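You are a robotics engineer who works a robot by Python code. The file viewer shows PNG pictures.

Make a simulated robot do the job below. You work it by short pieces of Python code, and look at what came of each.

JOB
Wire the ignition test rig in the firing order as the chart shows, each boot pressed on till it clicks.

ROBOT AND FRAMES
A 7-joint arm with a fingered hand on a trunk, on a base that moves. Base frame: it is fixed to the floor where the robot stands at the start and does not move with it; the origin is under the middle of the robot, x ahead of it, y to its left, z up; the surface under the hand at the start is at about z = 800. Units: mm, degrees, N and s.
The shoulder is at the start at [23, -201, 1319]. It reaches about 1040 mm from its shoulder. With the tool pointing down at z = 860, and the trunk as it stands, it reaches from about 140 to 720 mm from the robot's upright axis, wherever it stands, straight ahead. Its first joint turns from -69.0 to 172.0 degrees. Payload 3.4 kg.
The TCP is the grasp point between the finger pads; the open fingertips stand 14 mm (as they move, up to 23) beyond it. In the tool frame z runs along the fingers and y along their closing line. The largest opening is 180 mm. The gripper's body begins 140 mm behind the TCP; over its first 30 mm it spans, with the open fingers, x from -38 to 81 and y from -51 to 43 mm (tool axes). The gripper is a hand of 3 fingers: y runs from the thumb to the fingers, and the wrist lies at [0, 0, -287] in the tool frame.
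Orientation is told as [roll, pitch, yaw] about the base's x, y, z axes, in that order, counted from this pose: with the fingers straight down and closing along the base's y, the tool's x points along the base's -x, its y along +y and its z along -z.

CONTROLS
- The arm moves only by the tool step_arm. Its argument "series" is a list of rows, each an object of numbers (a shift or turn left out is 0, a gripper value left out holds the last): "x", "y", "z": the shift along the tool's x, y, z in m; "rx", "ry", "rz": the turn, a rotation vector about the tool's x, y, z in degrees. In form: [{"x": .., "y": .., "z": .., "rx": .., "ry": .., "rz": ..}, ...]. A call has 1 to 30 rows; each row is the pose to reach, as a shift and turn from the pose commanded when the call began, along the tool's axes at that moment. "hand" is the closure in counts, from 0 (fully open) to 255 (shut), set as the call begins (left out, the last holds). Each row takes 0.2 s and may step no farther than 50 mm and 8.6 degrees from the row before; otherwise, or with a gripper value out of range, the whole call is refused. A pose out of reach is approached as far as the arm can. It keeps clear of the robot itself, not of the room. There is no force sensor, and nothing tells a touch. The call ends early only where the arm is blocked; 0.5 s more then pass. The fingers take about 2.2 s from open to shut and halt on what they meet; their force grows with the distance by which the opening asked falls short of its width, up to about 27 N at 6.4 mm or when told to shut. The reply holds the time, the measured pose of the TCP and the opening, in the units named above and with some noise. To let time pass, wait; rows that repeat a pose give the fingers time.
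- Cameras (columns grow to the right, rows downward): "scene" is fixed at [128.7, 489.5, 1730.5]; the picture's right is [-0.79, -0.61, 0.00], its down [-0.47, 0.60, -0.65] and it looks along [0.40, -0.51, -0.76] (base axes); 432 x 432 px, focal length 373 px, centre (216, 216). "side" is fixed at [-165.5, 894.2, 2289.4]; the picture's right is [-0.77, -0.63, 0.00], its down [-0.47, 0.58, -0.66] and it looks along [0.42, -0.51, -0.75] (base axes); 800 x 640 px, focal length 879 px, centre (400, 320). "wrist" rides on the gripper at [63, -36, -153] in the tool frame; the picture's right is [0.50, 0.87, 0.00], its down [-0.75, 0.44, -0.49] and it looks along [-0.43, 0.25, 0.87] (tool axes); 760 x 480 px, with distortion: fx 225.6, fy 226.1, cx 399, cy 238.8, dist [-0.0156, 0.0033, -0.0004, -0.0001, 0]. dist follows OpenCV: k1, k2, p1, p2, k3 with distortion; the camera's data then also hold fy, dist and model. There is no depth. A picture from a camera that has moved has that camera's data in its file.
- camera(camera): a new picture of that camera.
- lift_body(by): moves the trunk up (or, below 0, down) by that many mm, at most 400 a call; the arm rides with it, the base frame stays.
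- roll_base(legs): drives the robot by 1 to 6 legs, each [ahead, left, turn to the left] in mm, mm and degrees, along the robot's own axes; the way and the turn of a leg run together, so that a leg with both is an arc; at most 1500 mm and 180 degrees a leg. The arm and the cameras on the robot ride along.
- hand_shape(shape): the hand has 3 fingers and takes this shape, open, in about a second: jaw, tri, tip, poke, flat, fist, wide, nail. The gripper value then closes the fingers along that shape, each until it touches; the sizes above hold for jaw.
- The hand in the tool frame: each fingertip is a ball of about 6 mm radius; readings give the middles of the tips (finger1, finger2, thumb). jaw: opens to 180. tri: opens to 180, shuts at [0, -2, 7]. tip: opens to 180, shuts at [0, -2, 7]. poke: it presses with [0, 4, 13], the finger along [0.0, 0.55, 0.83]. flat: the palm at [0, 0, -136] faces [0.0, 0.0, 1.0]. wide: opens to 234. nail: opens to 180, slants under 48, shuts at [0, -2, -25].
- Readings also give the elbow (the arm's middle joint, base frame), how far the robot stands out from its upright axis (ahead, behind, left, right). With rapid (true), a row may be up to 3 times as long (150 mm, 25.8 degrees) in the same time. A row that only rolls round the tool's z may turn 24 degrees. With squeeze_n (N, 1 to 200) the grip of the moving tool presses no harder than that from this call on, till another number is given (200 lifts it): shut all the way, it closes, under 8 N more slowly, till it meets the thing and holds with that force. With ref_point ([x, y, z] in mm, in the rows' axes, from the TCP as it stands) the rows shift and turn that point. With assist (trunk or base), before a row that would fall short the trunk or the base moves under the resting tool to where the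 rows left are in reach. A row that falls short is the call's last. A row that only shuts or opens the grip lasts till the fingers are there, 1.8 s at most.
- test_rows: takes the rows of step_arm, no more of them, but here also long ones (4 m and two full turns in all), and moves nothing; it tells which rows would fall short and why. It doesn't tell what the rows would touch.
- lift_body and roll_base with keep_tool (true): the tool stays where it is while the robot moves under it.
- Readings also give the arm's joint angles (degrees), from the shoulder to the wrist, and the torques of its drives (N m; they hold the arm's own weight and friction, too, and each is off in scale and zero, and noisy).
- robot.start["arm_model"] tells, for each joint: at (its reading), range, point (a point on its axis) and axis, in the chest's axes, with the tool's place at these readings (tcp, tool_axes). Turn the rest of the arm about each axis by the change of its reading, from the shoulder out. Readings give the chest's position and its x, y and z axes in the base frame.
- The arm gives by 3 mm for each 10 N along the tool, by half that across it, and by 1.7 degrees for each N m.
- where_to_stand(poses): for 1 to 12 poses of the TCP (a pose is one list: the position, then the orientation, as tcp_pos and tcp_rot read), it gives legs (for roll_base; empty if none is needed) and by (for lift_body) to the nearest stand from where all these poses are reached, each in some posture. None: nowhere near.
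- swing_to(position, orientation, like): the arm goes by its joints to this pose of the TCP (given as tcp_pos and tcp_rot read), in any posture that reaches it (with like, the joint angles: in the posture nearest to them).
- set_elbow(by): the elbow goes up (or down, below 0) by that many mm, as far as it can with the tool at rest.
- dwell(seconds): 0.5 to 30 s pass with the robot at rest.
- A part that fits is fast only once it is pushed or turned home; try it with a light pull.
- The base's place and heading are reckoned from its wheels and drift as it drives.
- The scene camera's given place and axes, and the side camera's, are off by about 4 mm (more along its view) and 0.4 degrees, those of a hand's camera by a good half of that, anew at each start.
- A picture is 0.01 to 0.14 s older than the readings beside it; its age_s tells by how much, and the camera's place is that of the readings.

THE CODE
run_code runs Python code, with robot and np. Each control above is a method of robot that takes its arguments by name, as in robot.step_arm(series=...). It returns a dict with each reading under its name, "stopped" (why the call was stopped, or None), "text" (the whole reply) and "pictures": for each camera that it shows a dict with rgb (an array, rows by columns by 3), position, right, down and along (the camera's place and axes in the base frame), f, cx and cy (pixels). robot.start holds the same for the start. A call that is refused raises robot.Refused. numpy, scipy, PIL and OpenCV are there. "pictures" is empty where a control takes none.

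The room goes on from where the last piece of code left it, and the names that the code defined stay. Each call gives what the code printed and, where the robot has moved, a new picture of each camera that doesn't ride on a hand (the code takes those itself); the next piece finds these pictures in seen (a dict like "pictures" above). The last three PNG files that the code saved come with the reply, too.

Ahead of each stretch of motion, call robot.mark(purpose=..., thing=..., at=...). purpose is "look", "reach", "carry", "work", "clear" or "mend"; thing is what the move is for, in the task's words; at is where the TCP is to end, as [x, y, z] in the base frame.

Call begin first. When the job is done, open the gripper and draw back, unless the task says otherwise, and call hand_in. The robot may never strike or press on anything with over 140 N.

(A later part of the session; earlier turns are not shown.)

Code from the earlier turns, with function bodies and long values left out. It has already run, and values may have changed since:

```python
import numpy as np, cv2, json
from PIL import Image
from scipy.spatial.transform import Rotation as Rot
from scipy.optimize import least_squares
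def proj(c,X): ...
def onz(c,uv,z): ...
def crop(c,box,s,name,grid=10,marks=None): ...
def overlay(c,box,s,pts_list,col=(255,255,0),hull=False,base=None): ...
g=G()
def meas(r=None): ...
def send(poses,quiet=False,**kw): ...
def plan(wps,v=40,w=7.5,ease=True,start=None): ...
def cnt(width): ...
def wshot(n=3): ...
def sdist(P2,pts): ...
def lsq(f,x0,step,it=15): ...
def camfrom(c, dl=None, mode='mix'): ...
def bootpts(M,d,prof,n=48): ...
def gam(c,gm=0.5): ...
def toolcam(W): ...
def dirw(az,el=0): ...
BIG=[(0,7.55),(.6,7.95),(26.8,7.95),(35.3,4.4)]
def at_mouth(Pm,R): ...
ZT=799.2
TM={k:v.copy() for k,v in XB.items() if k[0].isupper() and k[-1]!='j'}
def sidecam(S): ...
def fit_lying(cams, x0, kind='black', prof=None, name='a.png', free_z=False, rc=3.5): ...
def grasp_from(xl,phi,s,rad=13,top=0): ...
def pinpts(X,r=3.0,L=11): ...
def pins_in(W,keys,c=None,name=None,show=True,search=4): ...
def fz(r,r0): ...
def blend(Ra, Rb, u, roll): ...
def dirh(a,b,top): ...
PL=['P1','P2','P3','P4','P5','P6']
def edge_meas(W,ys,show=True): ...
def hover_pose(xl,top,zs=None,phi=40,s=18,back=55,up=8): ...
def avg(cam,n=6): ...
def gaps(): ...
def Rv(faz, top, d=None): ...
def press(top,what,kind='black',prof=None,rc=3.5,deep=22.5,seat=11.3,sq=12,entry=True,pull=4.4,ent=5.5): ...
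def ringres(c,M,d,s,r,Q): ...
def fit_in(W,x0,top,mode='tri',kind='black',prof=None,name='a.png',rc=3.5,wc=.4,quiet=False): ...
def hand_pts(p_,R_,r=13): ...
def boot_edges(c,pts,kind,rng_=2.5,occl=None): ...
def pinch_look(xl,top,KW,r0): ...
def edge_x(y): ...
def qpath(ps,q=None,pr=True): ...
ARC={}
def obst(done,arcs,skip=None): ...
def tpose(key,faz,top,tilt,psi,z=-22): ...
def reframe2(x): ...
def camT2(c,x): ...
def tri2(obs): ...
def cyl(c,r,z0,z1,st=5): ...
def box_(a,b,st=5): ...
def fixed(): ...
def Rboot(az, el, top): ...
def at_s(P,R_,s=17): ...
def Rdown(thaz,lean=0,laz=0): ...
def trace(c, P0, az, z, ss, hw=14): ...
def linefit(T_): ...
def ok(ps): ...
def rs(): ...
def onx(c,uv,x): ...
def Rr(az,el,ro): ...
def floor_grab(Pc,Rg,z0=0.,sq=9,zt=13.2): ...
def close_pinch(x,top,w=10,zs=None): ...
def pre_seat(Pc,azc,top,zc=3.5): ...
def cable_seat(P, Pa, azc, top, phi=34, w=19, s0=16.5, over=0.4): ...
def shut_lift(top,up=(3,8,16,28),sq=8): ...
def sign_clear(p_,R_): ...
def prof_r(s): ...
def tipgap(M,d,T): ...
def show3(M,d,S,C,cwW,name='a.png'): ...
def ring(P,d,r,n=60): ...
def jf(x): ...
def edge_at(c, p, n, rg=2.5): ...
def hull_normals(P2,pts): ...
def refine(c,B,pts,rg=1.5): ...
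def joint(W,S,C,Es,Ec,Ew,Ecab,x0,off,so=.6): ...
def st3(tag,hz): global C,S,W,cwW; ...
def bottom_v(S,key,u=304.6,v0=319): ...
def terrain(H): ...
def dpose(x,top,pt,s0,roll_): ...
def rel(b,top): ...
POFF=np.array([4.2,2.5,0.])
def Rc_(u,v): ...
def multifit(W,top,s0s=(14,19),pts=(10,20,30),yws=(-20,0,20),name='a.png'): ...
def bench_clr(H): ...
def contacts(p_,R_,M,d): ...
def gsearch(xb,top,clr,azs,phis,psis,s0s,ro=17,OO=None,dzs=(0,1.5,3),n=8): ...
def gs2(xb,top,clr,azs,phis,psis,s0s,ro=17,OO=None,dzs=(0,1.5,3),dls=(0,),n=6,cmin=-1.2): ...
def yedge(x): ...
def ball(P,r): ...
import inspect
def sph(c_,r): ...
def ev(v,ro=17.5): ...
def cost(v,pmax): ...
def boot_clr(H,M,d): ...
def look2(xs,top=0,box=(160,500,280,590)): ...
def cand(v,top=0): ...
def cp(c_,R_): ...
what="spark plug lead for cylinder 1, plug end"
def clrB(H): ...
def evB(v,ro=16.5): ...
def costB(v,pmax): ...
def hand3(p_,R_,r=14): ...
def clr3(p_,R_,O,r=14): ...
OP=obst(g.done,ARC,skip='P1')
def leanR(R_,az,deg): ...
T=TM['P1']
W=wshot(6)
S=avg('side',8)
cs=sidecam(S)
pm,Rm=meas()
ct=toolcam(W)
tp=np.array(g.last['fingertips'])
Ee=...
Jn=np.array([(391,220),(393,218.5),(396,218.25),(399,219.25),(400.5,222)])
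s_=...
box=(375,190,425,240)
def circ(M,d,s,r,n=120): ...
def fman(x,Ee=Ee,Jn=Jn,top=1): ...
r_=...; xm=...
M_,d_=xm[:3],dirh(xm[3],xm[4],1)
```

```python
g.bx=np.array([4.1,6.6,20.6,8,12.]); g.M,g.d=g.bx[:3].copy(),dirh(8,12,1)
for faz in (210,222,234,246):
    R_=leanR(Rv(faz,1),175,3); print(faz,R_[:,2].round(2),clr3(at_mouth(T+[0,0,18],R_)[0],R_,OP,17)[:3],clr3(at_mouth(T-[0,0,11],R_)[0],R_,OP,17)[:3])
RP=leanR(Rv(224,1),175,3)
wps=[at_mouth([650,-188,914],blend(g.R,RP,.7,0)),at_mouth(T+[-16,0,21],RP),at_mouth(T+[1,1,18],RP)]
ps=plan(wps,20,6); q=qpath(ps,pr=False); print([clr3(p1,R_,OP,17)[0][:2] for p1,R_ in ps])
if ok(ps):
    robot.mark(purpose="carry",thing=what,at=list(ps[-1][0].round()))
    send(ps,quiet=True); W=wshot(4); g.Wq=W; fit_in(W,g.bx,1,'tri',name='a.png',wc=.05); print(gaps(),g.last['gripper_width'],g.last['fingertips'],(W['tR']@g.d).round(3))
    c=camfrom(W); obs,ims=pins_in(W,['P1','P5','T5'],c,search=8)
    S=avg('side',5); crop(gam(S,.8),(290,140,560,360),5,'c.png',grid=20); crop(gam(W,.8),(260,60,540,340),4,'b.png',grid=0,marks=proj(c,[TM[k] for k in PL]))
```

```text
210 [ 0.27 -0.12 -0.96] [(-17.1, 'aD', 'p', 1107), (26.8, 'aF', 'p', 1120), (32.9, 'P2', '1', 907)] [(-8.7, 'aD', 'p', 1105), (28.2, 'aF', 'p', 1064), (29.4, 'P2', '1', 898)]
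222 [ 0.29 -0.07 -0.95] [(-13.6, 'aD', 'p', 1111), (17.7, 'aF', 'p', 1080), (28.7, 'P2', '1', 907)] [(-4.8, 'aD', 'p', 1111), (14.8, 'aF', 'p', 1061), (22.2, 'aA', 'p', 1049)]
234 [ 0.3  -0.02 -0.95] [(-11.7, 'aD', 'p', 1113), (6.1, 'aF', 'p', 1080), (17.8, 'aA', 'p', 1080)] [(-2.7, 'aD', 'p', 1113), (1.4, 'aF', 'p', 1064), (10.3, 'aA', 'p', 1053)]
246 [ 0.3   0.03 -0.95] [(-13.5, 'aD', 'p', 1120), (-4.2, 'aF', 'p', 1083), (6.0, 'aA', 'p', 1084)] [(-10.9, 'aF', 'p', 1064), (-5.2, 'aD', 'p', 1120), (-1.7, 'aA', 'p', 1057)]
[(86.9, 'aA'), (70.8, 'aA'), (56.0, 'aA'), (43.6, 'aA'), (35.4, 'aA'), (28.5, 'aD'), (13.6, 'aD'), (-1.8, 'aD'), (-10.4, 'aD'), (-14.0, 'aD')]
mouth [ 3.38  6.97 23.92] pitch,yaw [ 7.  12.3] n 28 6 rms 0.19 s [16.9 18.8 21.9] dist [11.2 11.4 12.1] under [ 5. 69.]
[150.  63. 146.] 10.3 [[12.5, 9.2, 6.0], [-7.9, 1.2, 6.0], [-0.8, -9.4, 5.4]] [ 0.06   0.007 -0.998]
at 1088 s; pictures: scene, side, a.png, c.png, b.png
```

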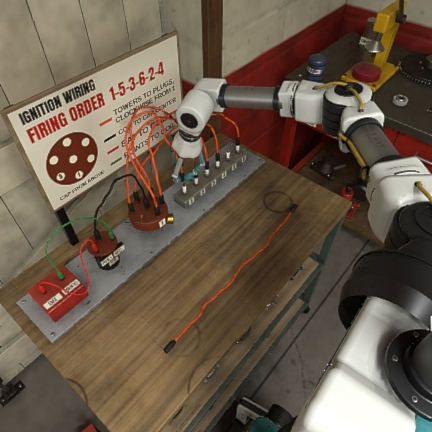

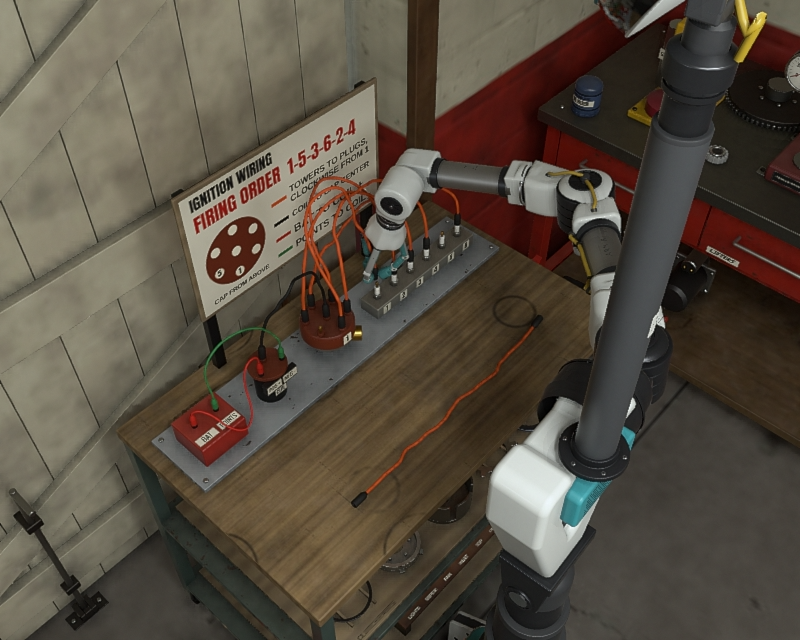

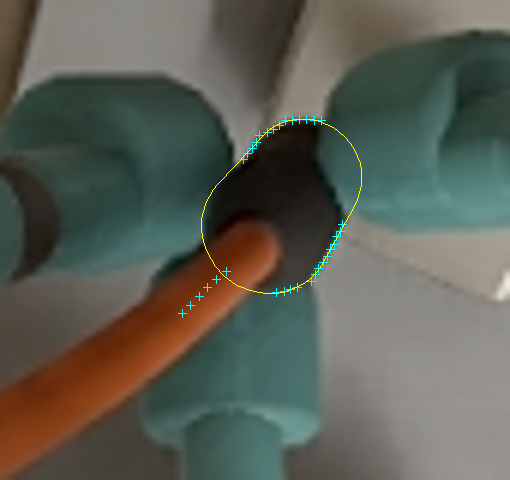

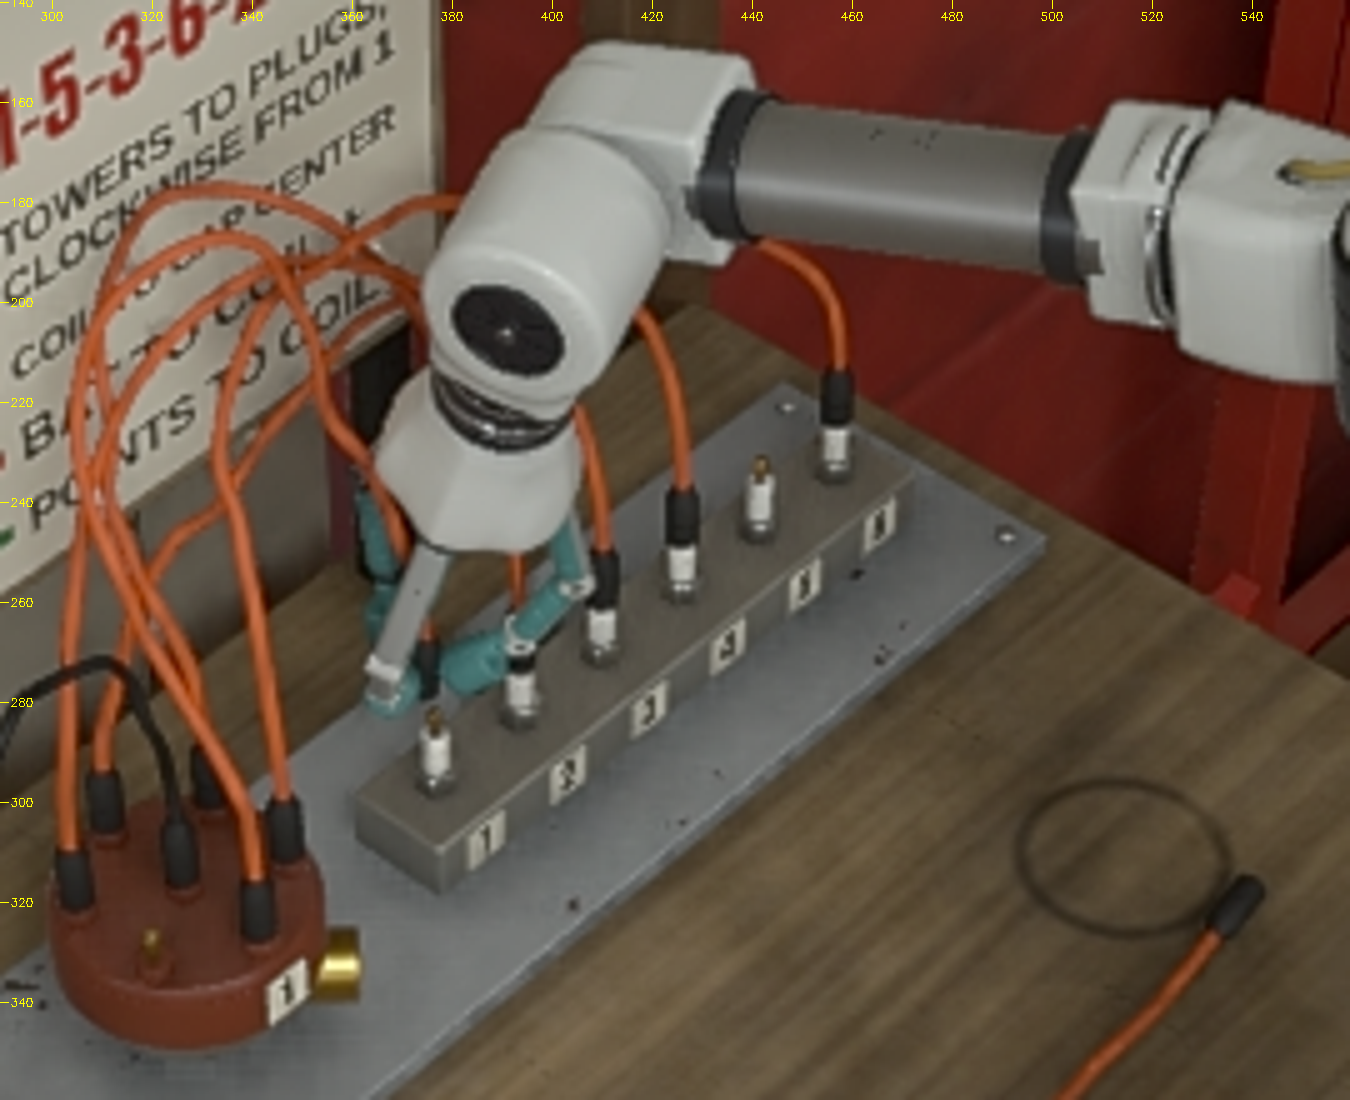

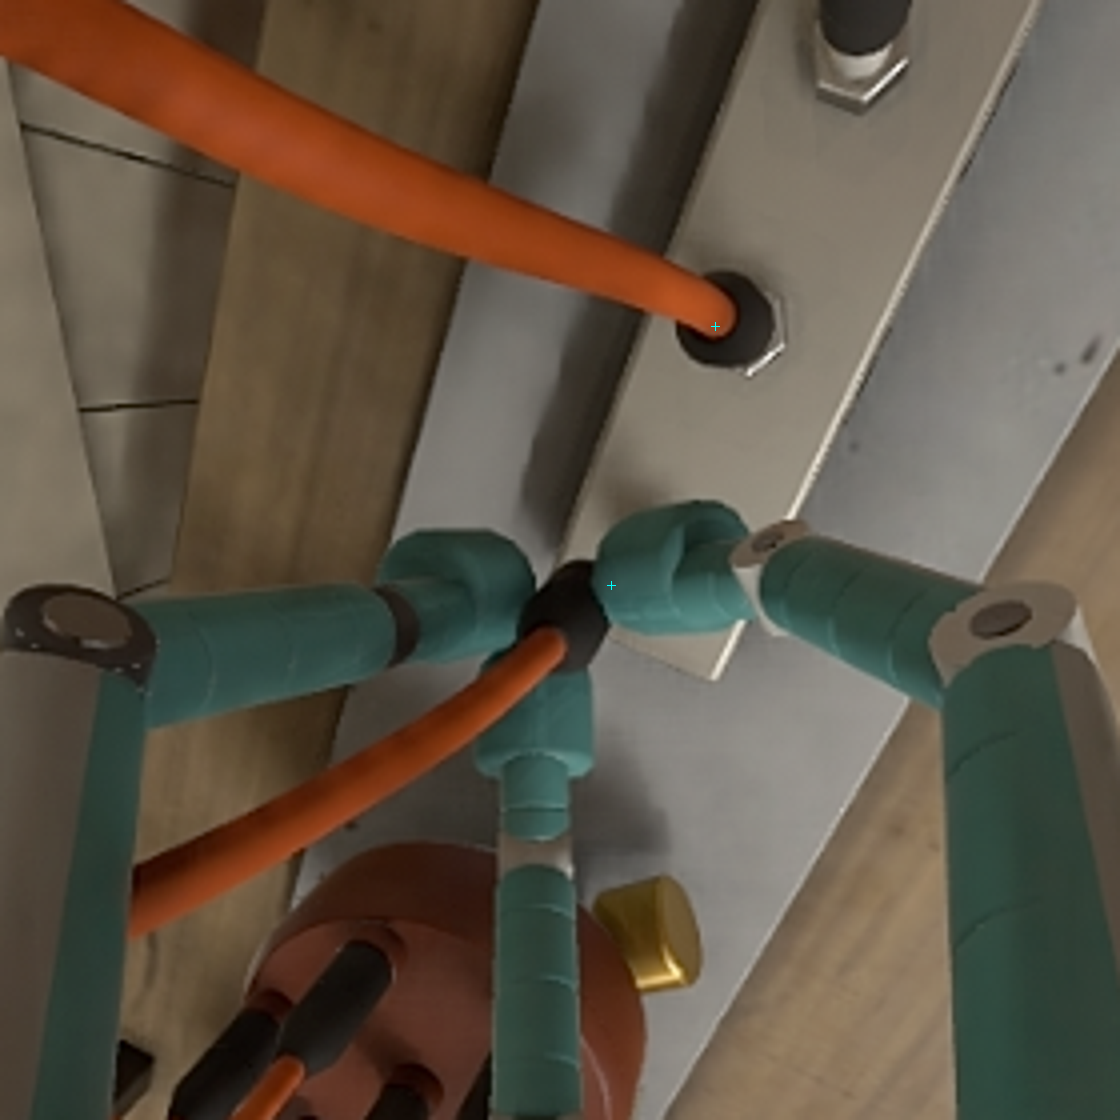

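```python
def ref_boot(c,key,name=None,t0=(0,0)):
    t=np.array(t0,float); D=np.array([0,0,-1.])
    for rg in (4,2.5,1.5):
        M=TM[key]+[t[0],t[1],-11.3]; E_=boot_edges(c,bootpts(M,D,BIG),'black',rg,lambda e,teal:teal).reshape(-1,2)
        def f(t):
            r=sdist(proj(c,bootpts(TM[key]+[t[0],t[1],-11.3],D,BIG)),E_); return np.sign(r)*np.sqrt(np.log1p((r/.4)**2))*.4
        t,r_=lsq(f,t,np.array([.1,.1]),8)
    M=TM[key]+[t[0],t[1],-11.3]; q=proj(c,M+[0,0,15]); box=[int(q[0])-24,int(q[1])-24,int(q[0])+24,int(q[1])+24]
    im=overlay(c,box,10,[bootpts(M,D,BIG)],hull=True,base=crop(gam(c,.7),box,10,None,marks=E_,grid=0))
    if name: Image.fromarray(im).save(name)
    print(key,'off',t.round(2),len(E_),np.sqrt(np.mean(r_**2)).round(2)); return t,im
t2,im2=ref_boot(c,'P2',t0=(-2,-1)); t3,im3=ref_boot(c,'P3',t0=t2); Image.fromarray(np.hstack([im2,im3])).save('a.png')
g.tgt=TM['P1']+np.r_[t2,0]; g.mo=(W['tp']+W['cp'])/2+W['tR']@g.M; print('mouth-target',(g.mo-g.tgt).round(2),'err',(W['tp']-W['cp']).round(1), (TM['P1']-TM['P2']).round(1),(TM['P2']-TM['P3']).round(1))
S=avg('side',10); cs=sidecam(S); box=(362,260,390,300); dv=g.mo-g.tgt
Image.fromarray(overlay(cs,box,24,[bootpts(TM['P1']-POFF+dv,W['tR']@g.d,BIG),pinpts(TM['P1']-POFF,3.1,11)],hull=True,base=crop(gam(cs,.7),box,24,None,grid=0))).save('b.png')
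```

```text
P2 off [-2.42 -1.11] 45 0.29
P3 off [-2.2  -1.33] 79 0.16
mouth-target [ 5.45  1.18 13.9 ] err [ 2.4 -2.8 -1.7] [ 6.4 55.6 -0. ] [ 6.4 55.6 -0. ]
at 1088 s; pictures: a.png, b.png
```

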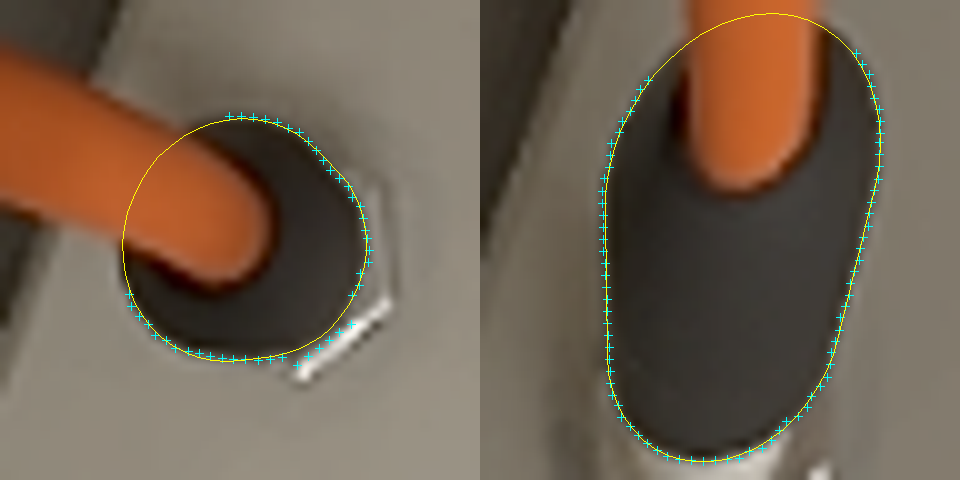

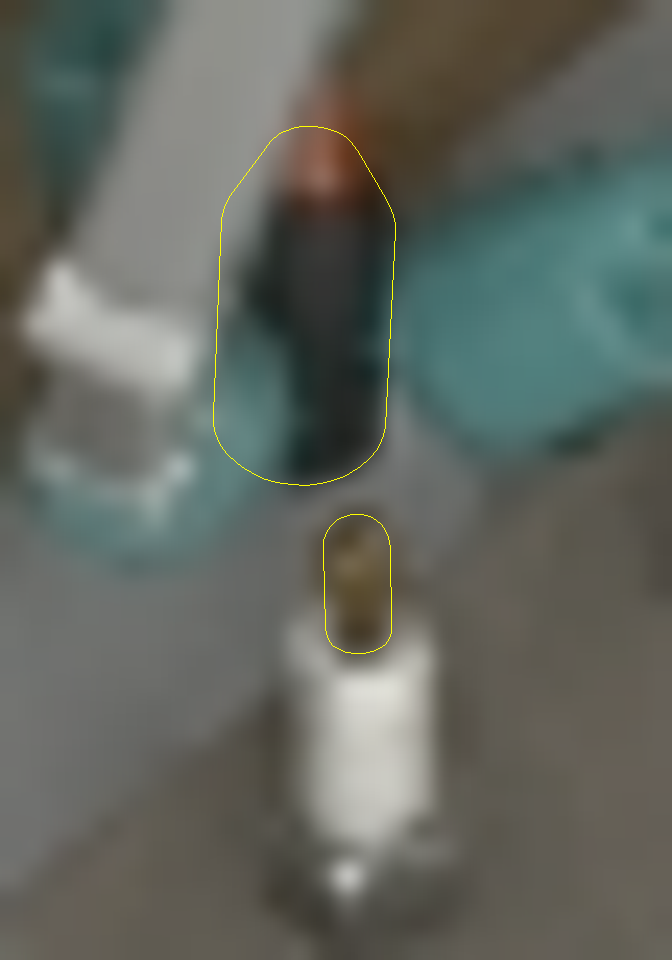

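```python
def state(top,r0,kind,prof,rc,tag):
    r=g.last; pm,Rm=meas(); W=wshot(2); im=fit_in(W,g.bx,top,'tri',kind,prof,None,rc,wc=getattr(g,'wc',.4),quiet=True); F=fz(r,r0); mo=pm+Rm@g.M-g.tgt
    print(tag,'err',(pm-g.p).round(1),'F',F.round(1),'mouth',mo.round(1),'M',g.M.round(1),g.bx[3:].round(),'w',r['gripper_width'],'rms',g.rms.round(2),g.ne); g.ims.append(im); return F,mo
g.wc=.05
def aim_ref(key,refs,top,t0):
    W=wshot(3); g.W2=W; im=fit_in(W,g.bx,top,'tri',name=None,wc=g.wc); c=camfrom(W); ts=[ref_boot(c,k,t0=t0) for k in refs]; t=np.mean([a[0] for a in ts],0)
    g.tgt=TM[key]+np.r_[t,0]; g.mo=(W['tp']+W['cp'])/2+W['tR']@g.M; print('mouth-target',(g.mo-g.tgt).round(2),'axis',(W['tR']@g.d).round(3),'err',(W['tp']-W['cp']).round(1),gaps())
    Image.fromarray(np.hstack([im]+[a[1] for a in ts])).save('b.png'); return t
v=g.R@g.d; ax=np.cross(v,[0,0,-1.]); Rn=Rot.from_rotvec(ax*.5).as_matrix()@g.R; mo=g.p+g.R@g.M; Tt=mo+(g.tgt-g.mo)+[0,0,7.5]
robot.mark(purpose="work",thing=what,at=list(at_mouth(g.tgt-[0,0,11],Rn)[0].round()))
send([at_mouth(mo+(Tt-mo)*np.array([.7,.7,.4]),blend(g.R,Rn,.6,0)),at_mouth(Tt,Rn),at_mouth(Tt,Rn)],quiet=True)
t=aim_ref('P1',['P2','P3'],1,t2)
if np.linalg.norm((g.mo-g.tgt)[:2])<2.8 and g.rms<.3 and g.ne>16:
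    okk=press(1,what); print(okk)
```

```text
mouth [ 3.56  7.28 24.49] pitch,yaw [ 7.9 12.2] n 29 6 rms 0.19 s [17.3 19.6 22.7] dist [11.2 11.3 12.1] under [ 9. 73.]
P2 off [-2.22 -0.52] 48 0.27
P3 off [-2.08 -0.82] 82 0.17
mouth-target [-0.82  0.27  7.21] axis [ 0.021 -0.003 -1.   ] err [ 1.6 -1.5 -1. ] [151.  64. 145.]
in err [ 2.2 -0.6  1.2] F [-1.1 -0.6  5.3] mouth [ 0.8 -0.1 -2.9] M [ 4.   7.6 23.4] [10. 14.] w 10.2 rms 0.14 30
home err [ 3.3 -0.4  7.2] F [-1.2 -3.2 13.4] mouth [  1.5   1.1 -11.8] M [ 3.1  7.8 21.2] [ 7. 13.] w 10.9 rms 0.16 29
pull err [ 2.3 -1.2 -3.3] F [ 1.3 -1.5 -4.1] mouth [  0.5   0.5 -10.5] M [ 2.8  7.8 21.6] [ 6. 12.] w 9.8 rms 0.14 28
True
at 1093 s; pictures: scene, side, b.png, a.png
```

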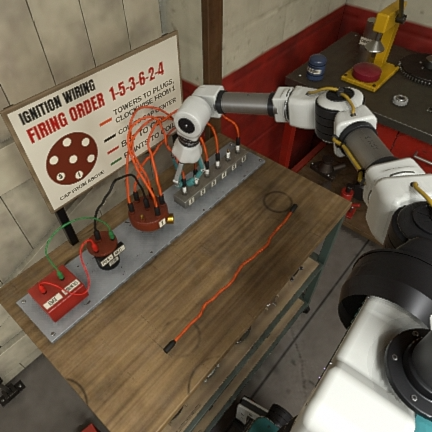

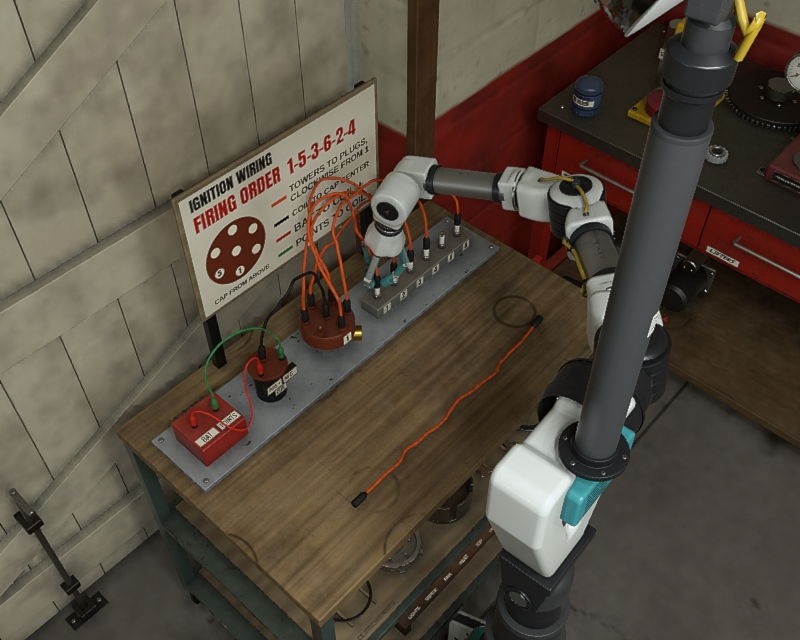

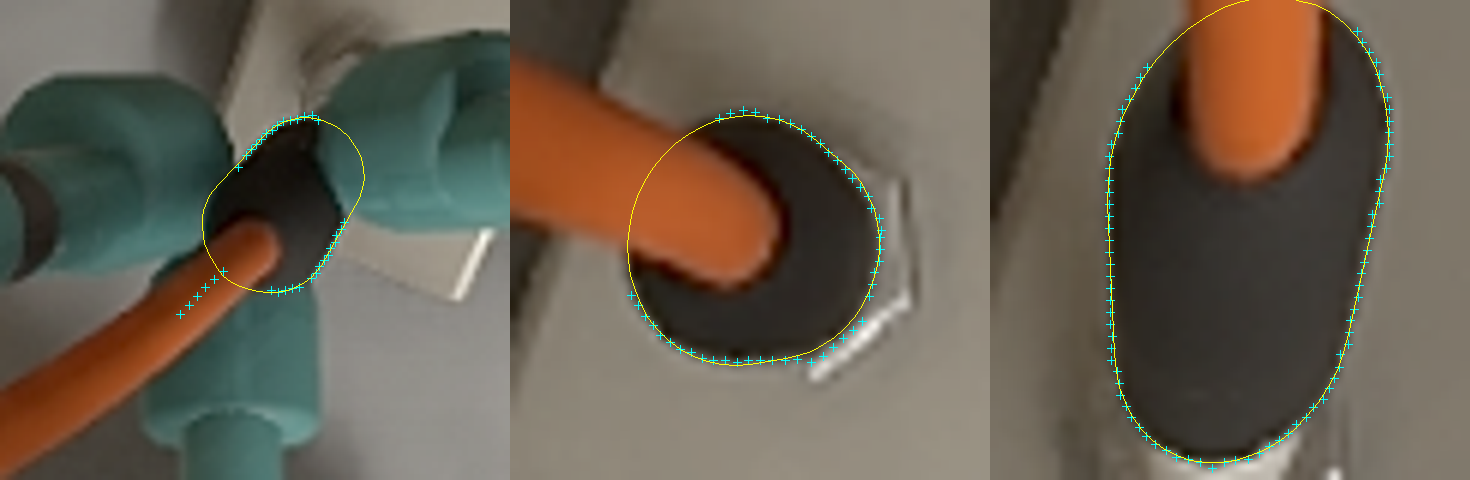

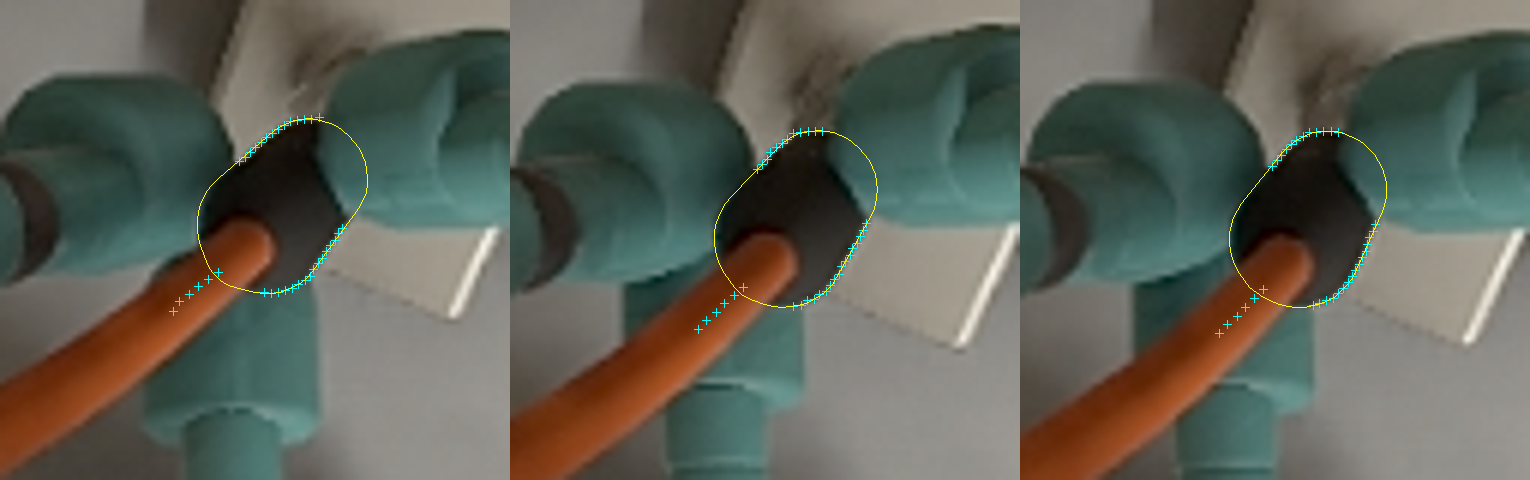

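```python
send([(g.p+[0,0,2.2],g.RA)],quiet=True); F,mo=state(1,g.r0,'black',None,3.5,'pull'); Image.fromarray(np.hstack(g.ims[-3:])).save('a.png'); print(g.last['fingertips'])
S=avg('side',8); cs=sidecam(S); box=(362,255,420,305)
Image.fromarray(overlay(cs,box,18,[bootpts(TM[k]-POFF-[0,0,11.3],np.array([0,0,-1.]),BIG) for k in ('P1','P2','P3')],hull=True,base=crop(gam(cs,.7),box,18,None,grid=0))).save('b.png')
```

```text
pull err [ 2.2 -2.1 -4.6] F [ 1.9 -1.6 -8.4] mouth [ 0.2 -1.  -9.3] M [ 3.4  7.7 21.3] [ 6. 11.] w 9.9 rms 0.15 29
[[13.6, 10.1, 7.3], [-5.7, -2.8, 3.4], [-0.6, -6.9, 6.6]]
at 1093 s; pictures: scene, side, a.png, b.png
```

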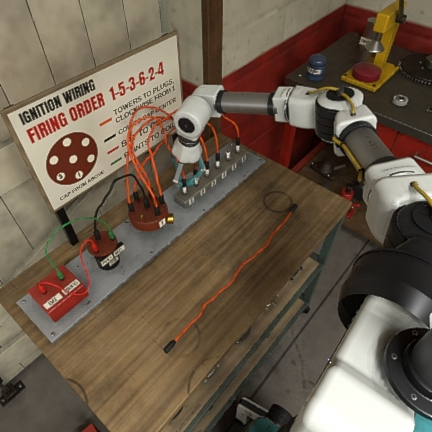

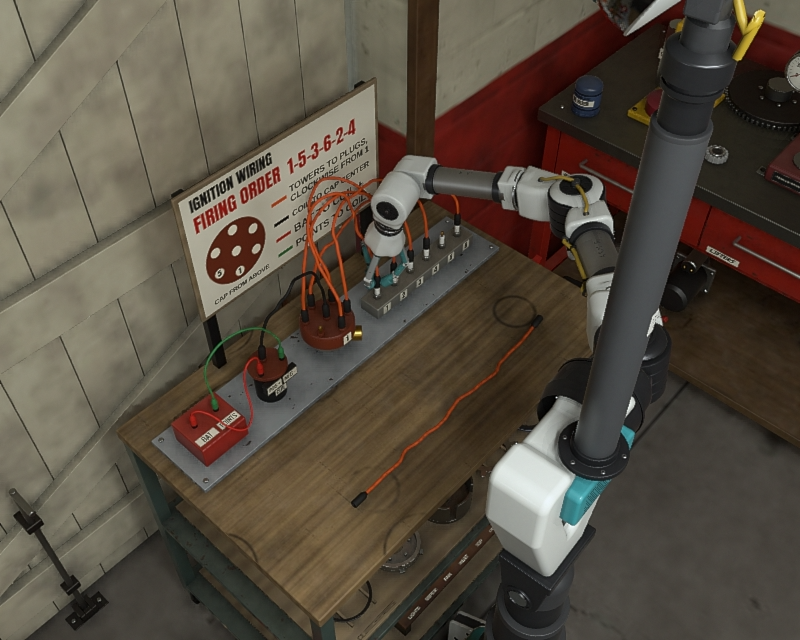

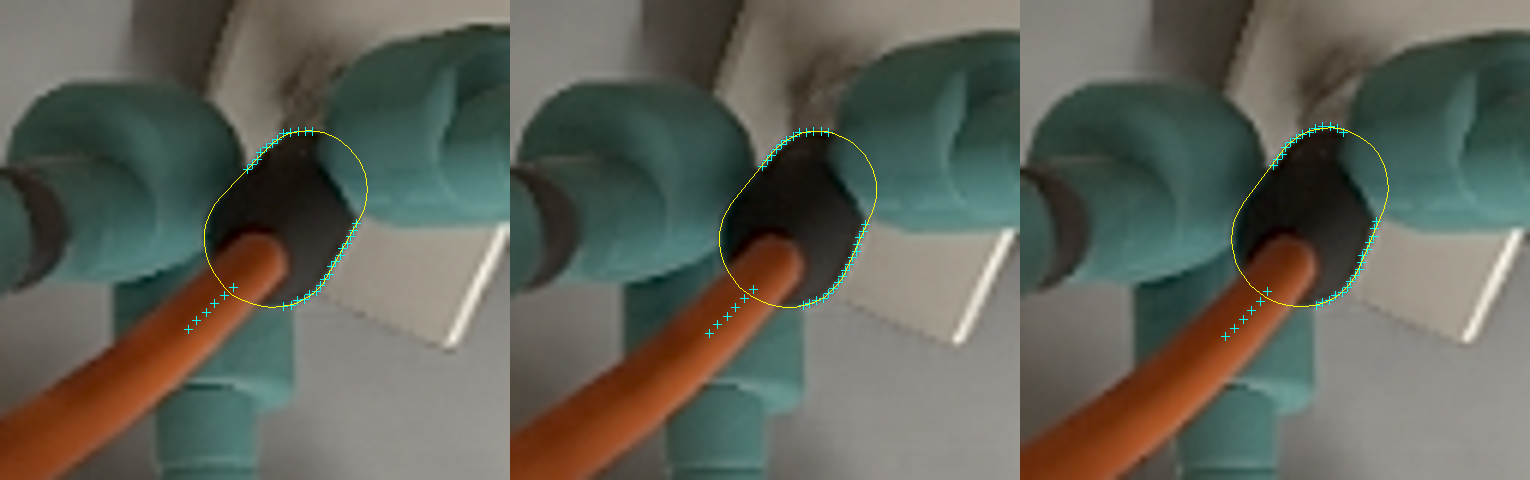

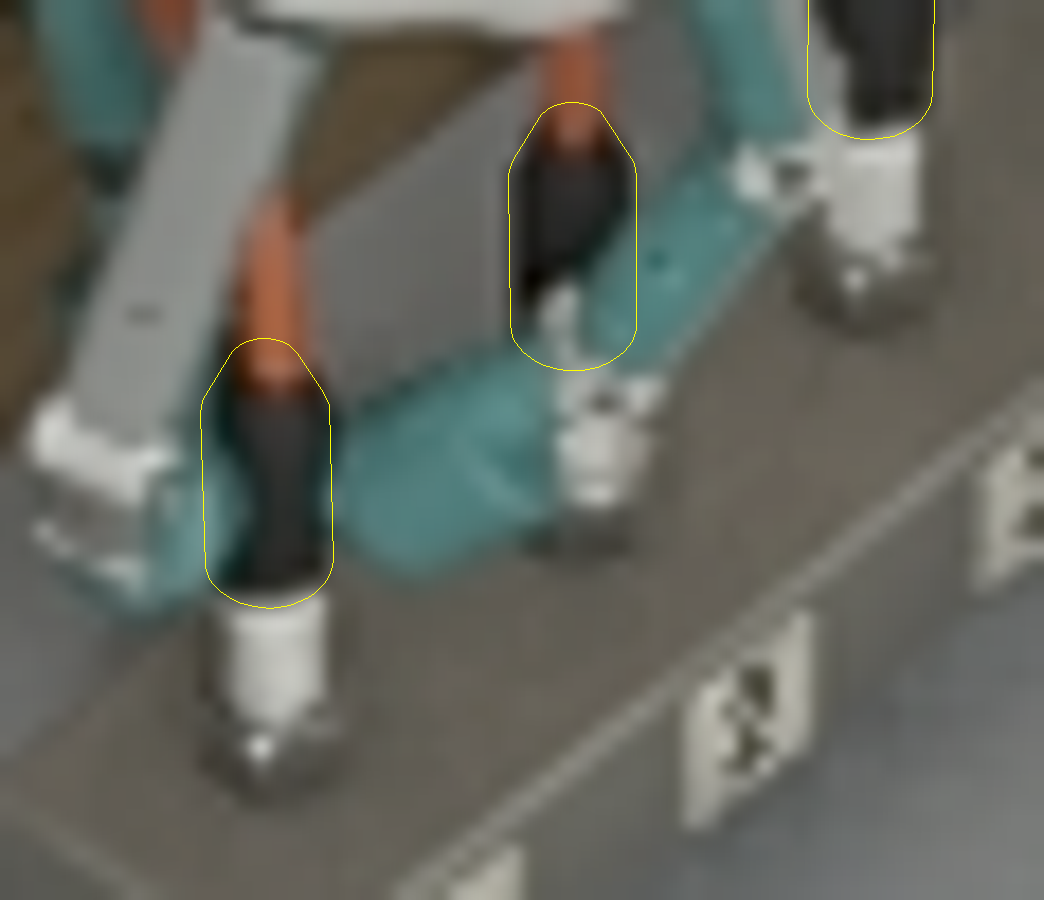

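```python
g.done.append('P1'); g.offP=np.r_[t,0]; what0=what
S=avg('side',8); cs=sidecam(S); SB=S
Pm_=onz(cs,(353.5,503),ZT+8); Pt_=onz(cs,(366.5,493),ZT+6); az_=np.degrees(np.arctan2(*(Pm_-Pt_)[1::-1])); xl=fit_lying([cs],np.r_[Pm_,az_,0],name='a.png')
ph,Rg,pg=hover_pose(xl,0,phi=44,s=17.5); print(ph.round(),g.last['joint angles'])
R_=g.RA; p_=g.pA-[0,0,g.n0-1]+[0,0,0]; tw=-100
O3=obst(g.done,ARC,skip='P1')
wps=[(p_+dirw(220)*9+[0,0,16],R_),(p_+dirw(212)*36+[0,0,32],R_),(p_+dirw(186)*120+[0,0,50],blend(R_,Rg,.1,tw)),(np.array([490,10,930.]),blend(R_,Rg,.6,tw)),(ph,Rg)]
ps=plan(wps,34,8,start=(p_,R_)); print(len(ps))
for p1,R1 in ps[:8]: print(p1.round(),[a for a in clr3(p1,R1,O3,21.5) if a[1]!='aD'][:2])
print([clr3(p1,R1,O3,21.5)[0][:2] for p1,R1 in ps[8::2]]); q=qpath(ps,pr=True)
```

```text
mouth [442.8 256.1 807.1] az,el [84.2  0. ] tail [439.2 221.  807.1] [37]
[437. 199. 865.] [82.9, 52.2, -95.2, 65.0, -96.4, 64.5, 28.5]
19
[ 709. -181.  914.] [(13.1, 'aF', 'p', 1071), (21.7, 'P2', '1', 907)]
[ 685. -195.  931.] [(19.3, 'aA', 't', 1022), (25.9, 'P2', 't', 907)]
[ 652. -194.  940.] [(27.4, 'aA', 't', 971), (43.8, 'P2', 't', 907)]
[ 616. -191.  947.] [(54.2, 'aA', 't', 971), (70.5, 'aF', 't', 1058)]
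[ 590. -187.  949.] [(79.5, 'aA', 't', 971), (92.9, 'aF', 't', 1058)]
[ 570. -173.  948.] [(106.5, 'aA', 't', 967), (117.4, 'P2', 't', 907)]
[ 552. -149.  946.] [(126.0, 'T4', 't', 937), (138.6, 'aA', 't', 963)]
[ 536. -117.  944.] [(124.9, 'T4', 't', 937), (128.7, 'T1', 't', 937)]
[(123.5, 'T1'), (146.8, 'T1'), (169.3, 'aD'), (183.3, 'T1'), (201.7, 'T1'), (212.9, 'T1')]
[[ 83  54 -95  66 -96  65  28   0]
 [ 86  69 -95  85 -94  67  23   0]
 [ 83  79 -94  97 -87  61   4   0]
 [ 79  79 -96 107 -81  55 -13   0]
 [ 73  75 -97 112 -77  46 -31   0]
 [ 65  69 -97 113 -75  35 -51   0]
 [ 58  62 -96 110 -72  31 -66   0]] [ 58  62 -96 110 -72  31 -66   0]
at 1093 s; pictures: a.png
```

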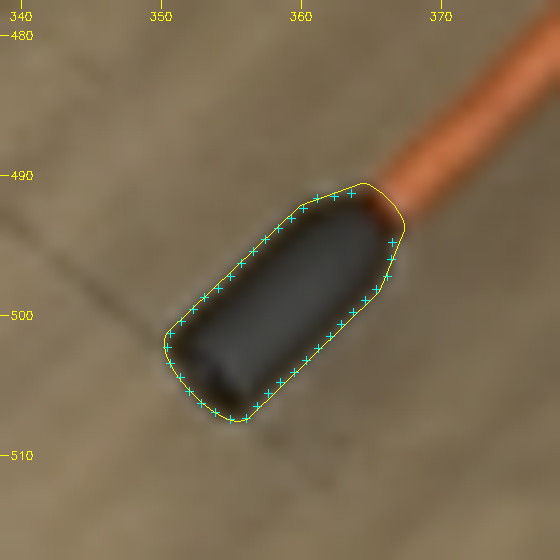

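```python
psB=ps
robot.mark(purpose="clear",thing=what0,at=list(ps[4][0].round()))
send([(p_,R_),(p_,R_)],hand=cnt(32),squeeze_n=8,quiet=True); print(g.last['gripper_width'],g.last['fingertips'])
if g.last['gripper_width']>28 and ok(ps[:6]):
    send(ps[:6],quiet=True)
    W=wshot(2); Image.fromarray(gam(W,.8)['rgb'].astype(np.uint8)).resize((1520,960)).save('c.png')
    S=avg('side',5); crop(gam(S,.8),(290,140,560,360),5,'b.png',grid=20)
```

```text
37.7 [[20.3, 11.4, 6.7], [-19.8, 12.3, 7.3], [0.0, -25.7, 7.1]]
at 1096 s; pictures: scene, side, c.png, b.png
```

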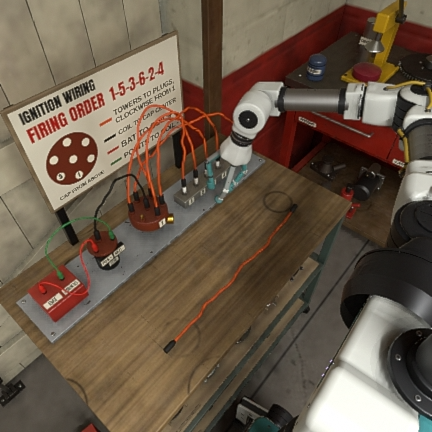

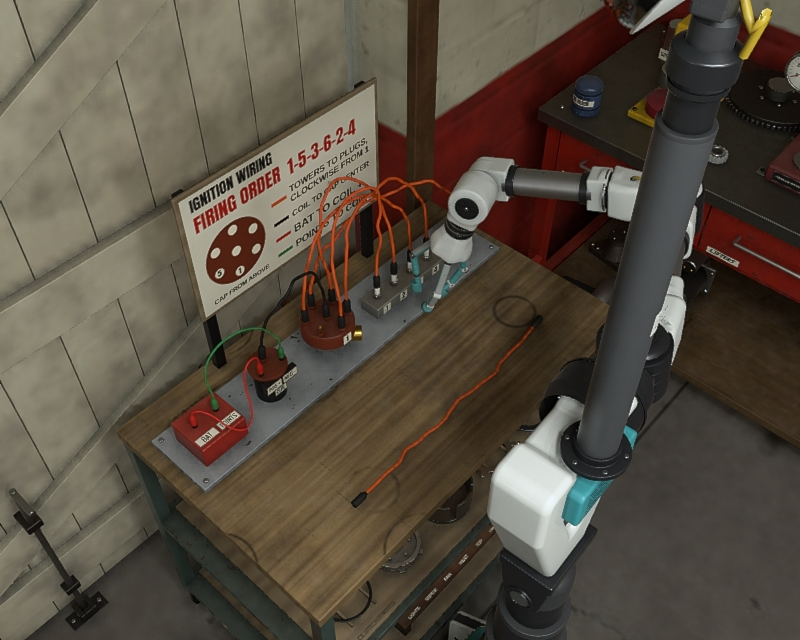

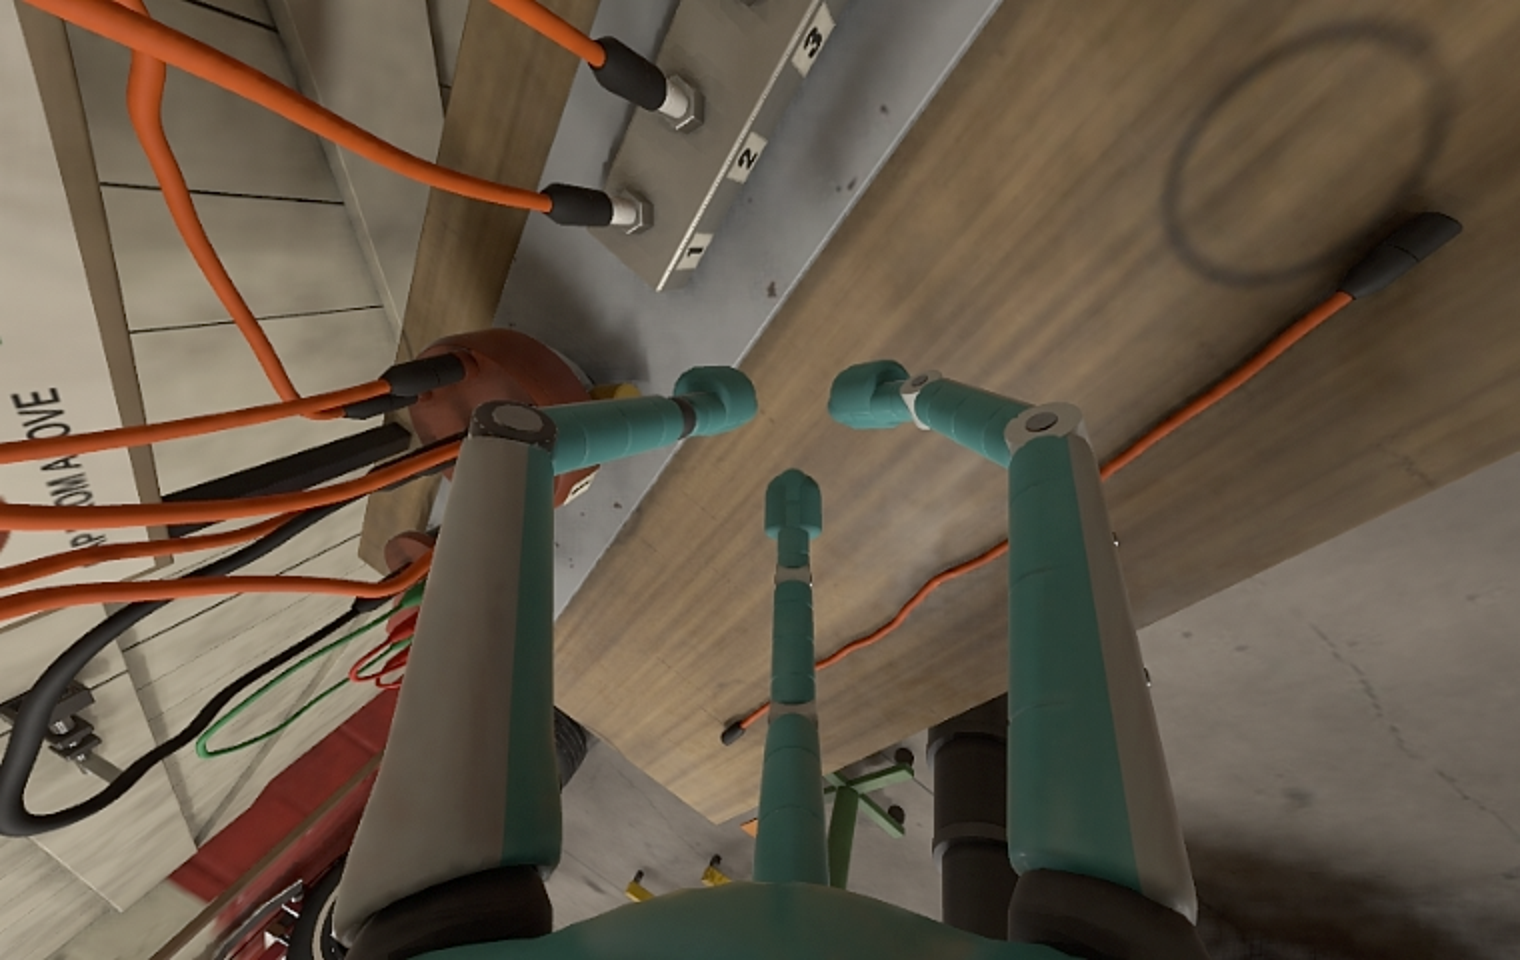

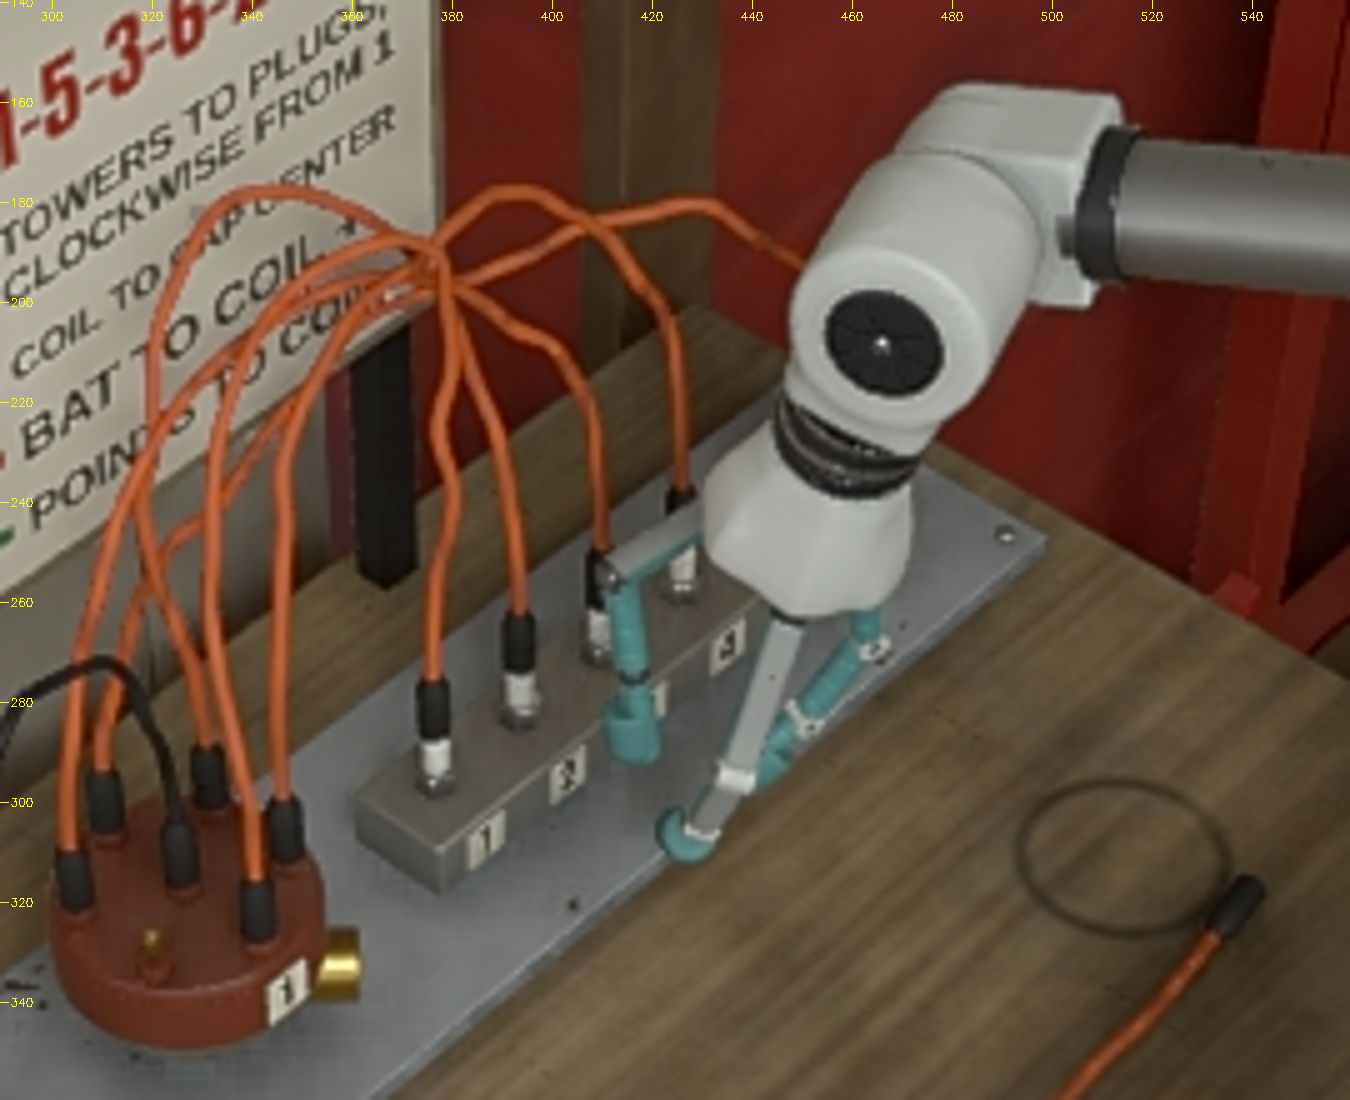

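```python
what="spark plug lead for cylinder 5, cap end"
if ok(psB[6:]):
    robot.mark(purpose="reach",thing=what,at=list(pg.round()))
    send(psB[6:],hand=cnt(24),quiet=True); print(g.last['joint angles'],(meas()[0]-g.p).round(1))
    W=wshot(3); g.Wh=W; c=camfrom(W); xl2=fit_lying([c],xl,name='a.png')
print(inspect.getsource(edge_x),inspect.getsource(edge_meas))
```

```text
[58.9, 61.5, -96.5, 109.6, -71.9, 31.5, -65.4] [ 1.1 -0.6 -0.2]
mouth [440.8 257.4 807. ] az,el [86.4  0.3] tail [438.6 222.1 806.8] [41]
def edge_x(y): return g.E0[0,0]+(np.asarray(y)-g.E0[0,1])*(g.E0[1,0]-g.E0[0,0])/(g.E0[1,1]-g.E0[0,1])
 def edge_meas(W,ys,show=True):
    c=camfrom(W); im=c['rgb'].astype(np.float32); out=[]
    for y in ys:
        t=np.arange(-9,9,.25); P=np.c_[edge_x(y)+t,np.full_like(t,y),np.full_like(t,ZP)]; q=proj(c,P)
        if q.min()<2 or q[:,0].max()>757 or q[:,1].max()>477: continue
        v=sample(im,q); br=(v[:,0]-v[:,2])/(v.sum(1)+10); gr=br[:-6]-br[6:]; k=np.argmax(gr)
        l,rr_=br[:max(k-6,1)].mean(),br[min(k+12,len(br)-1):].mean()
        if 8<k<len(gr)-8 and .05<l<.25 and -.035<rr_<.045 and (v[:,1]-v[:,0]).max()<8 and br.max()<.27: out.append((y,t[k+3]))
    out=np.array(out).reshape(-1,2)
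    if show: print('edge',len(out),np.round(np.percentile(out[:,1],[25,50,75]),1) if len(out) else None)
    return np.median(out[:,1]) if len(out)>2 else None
at 1099 s; pictures: scene, side, a.png
```

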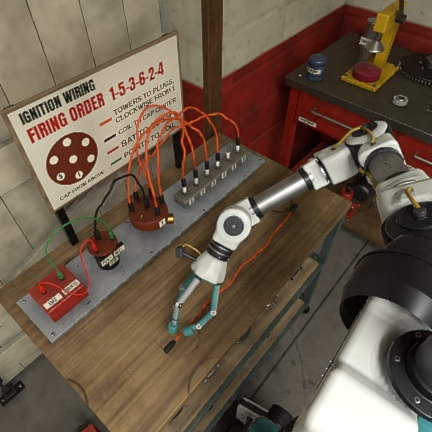

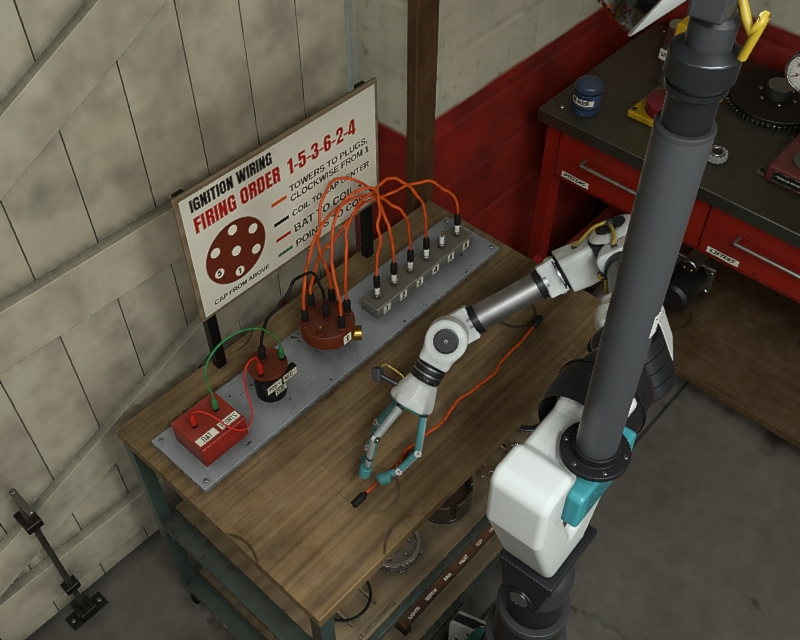

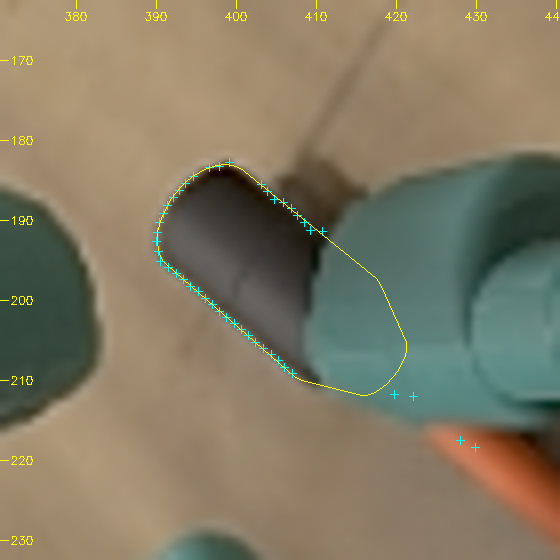

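```python
xl=xl2.copy(); xy,Rg=grasp_from(xl,45,18,top=0); pg=np.r_[xy,ZT+18.8]+[-.5,.3,0]
print(pg.round(1),terrain(hand_pts(pg,Rg,17.5)))
ps=plan([(pg-Rg[:,2]*16+[0,0,5],Rg),(pg,Rg)],18,6); r0=g.last
if ok(ps):
    robot.mark(purpose="reach",thing=what,at=list(pg.round()))
    send(ps,quiet=True); x=pinch_look(xl,0,{},r0)
```

```text
[439.1 239.3 818. ] [(0.7, '1'), (175.7, '1'), (347.4, 'p')]
mouth [441.  256.1 807. ] az,el [87.4  0.7] tail [439.4 220.8 806.6] [49]
F [-0.3 -1.8  2.5] err [-0.1 -0.7  0.8] in tool [ 0.9 -4.  20.2 45.4 -1.1] tips: s [18.3 18.4 -0.3] side [-14.8  16.2   0.5] up [ 0.8  0.3 18.9] z [ 8.8  8.3 27.2]
at 1101 s; pictures: scene, side, a.png, b.png
```

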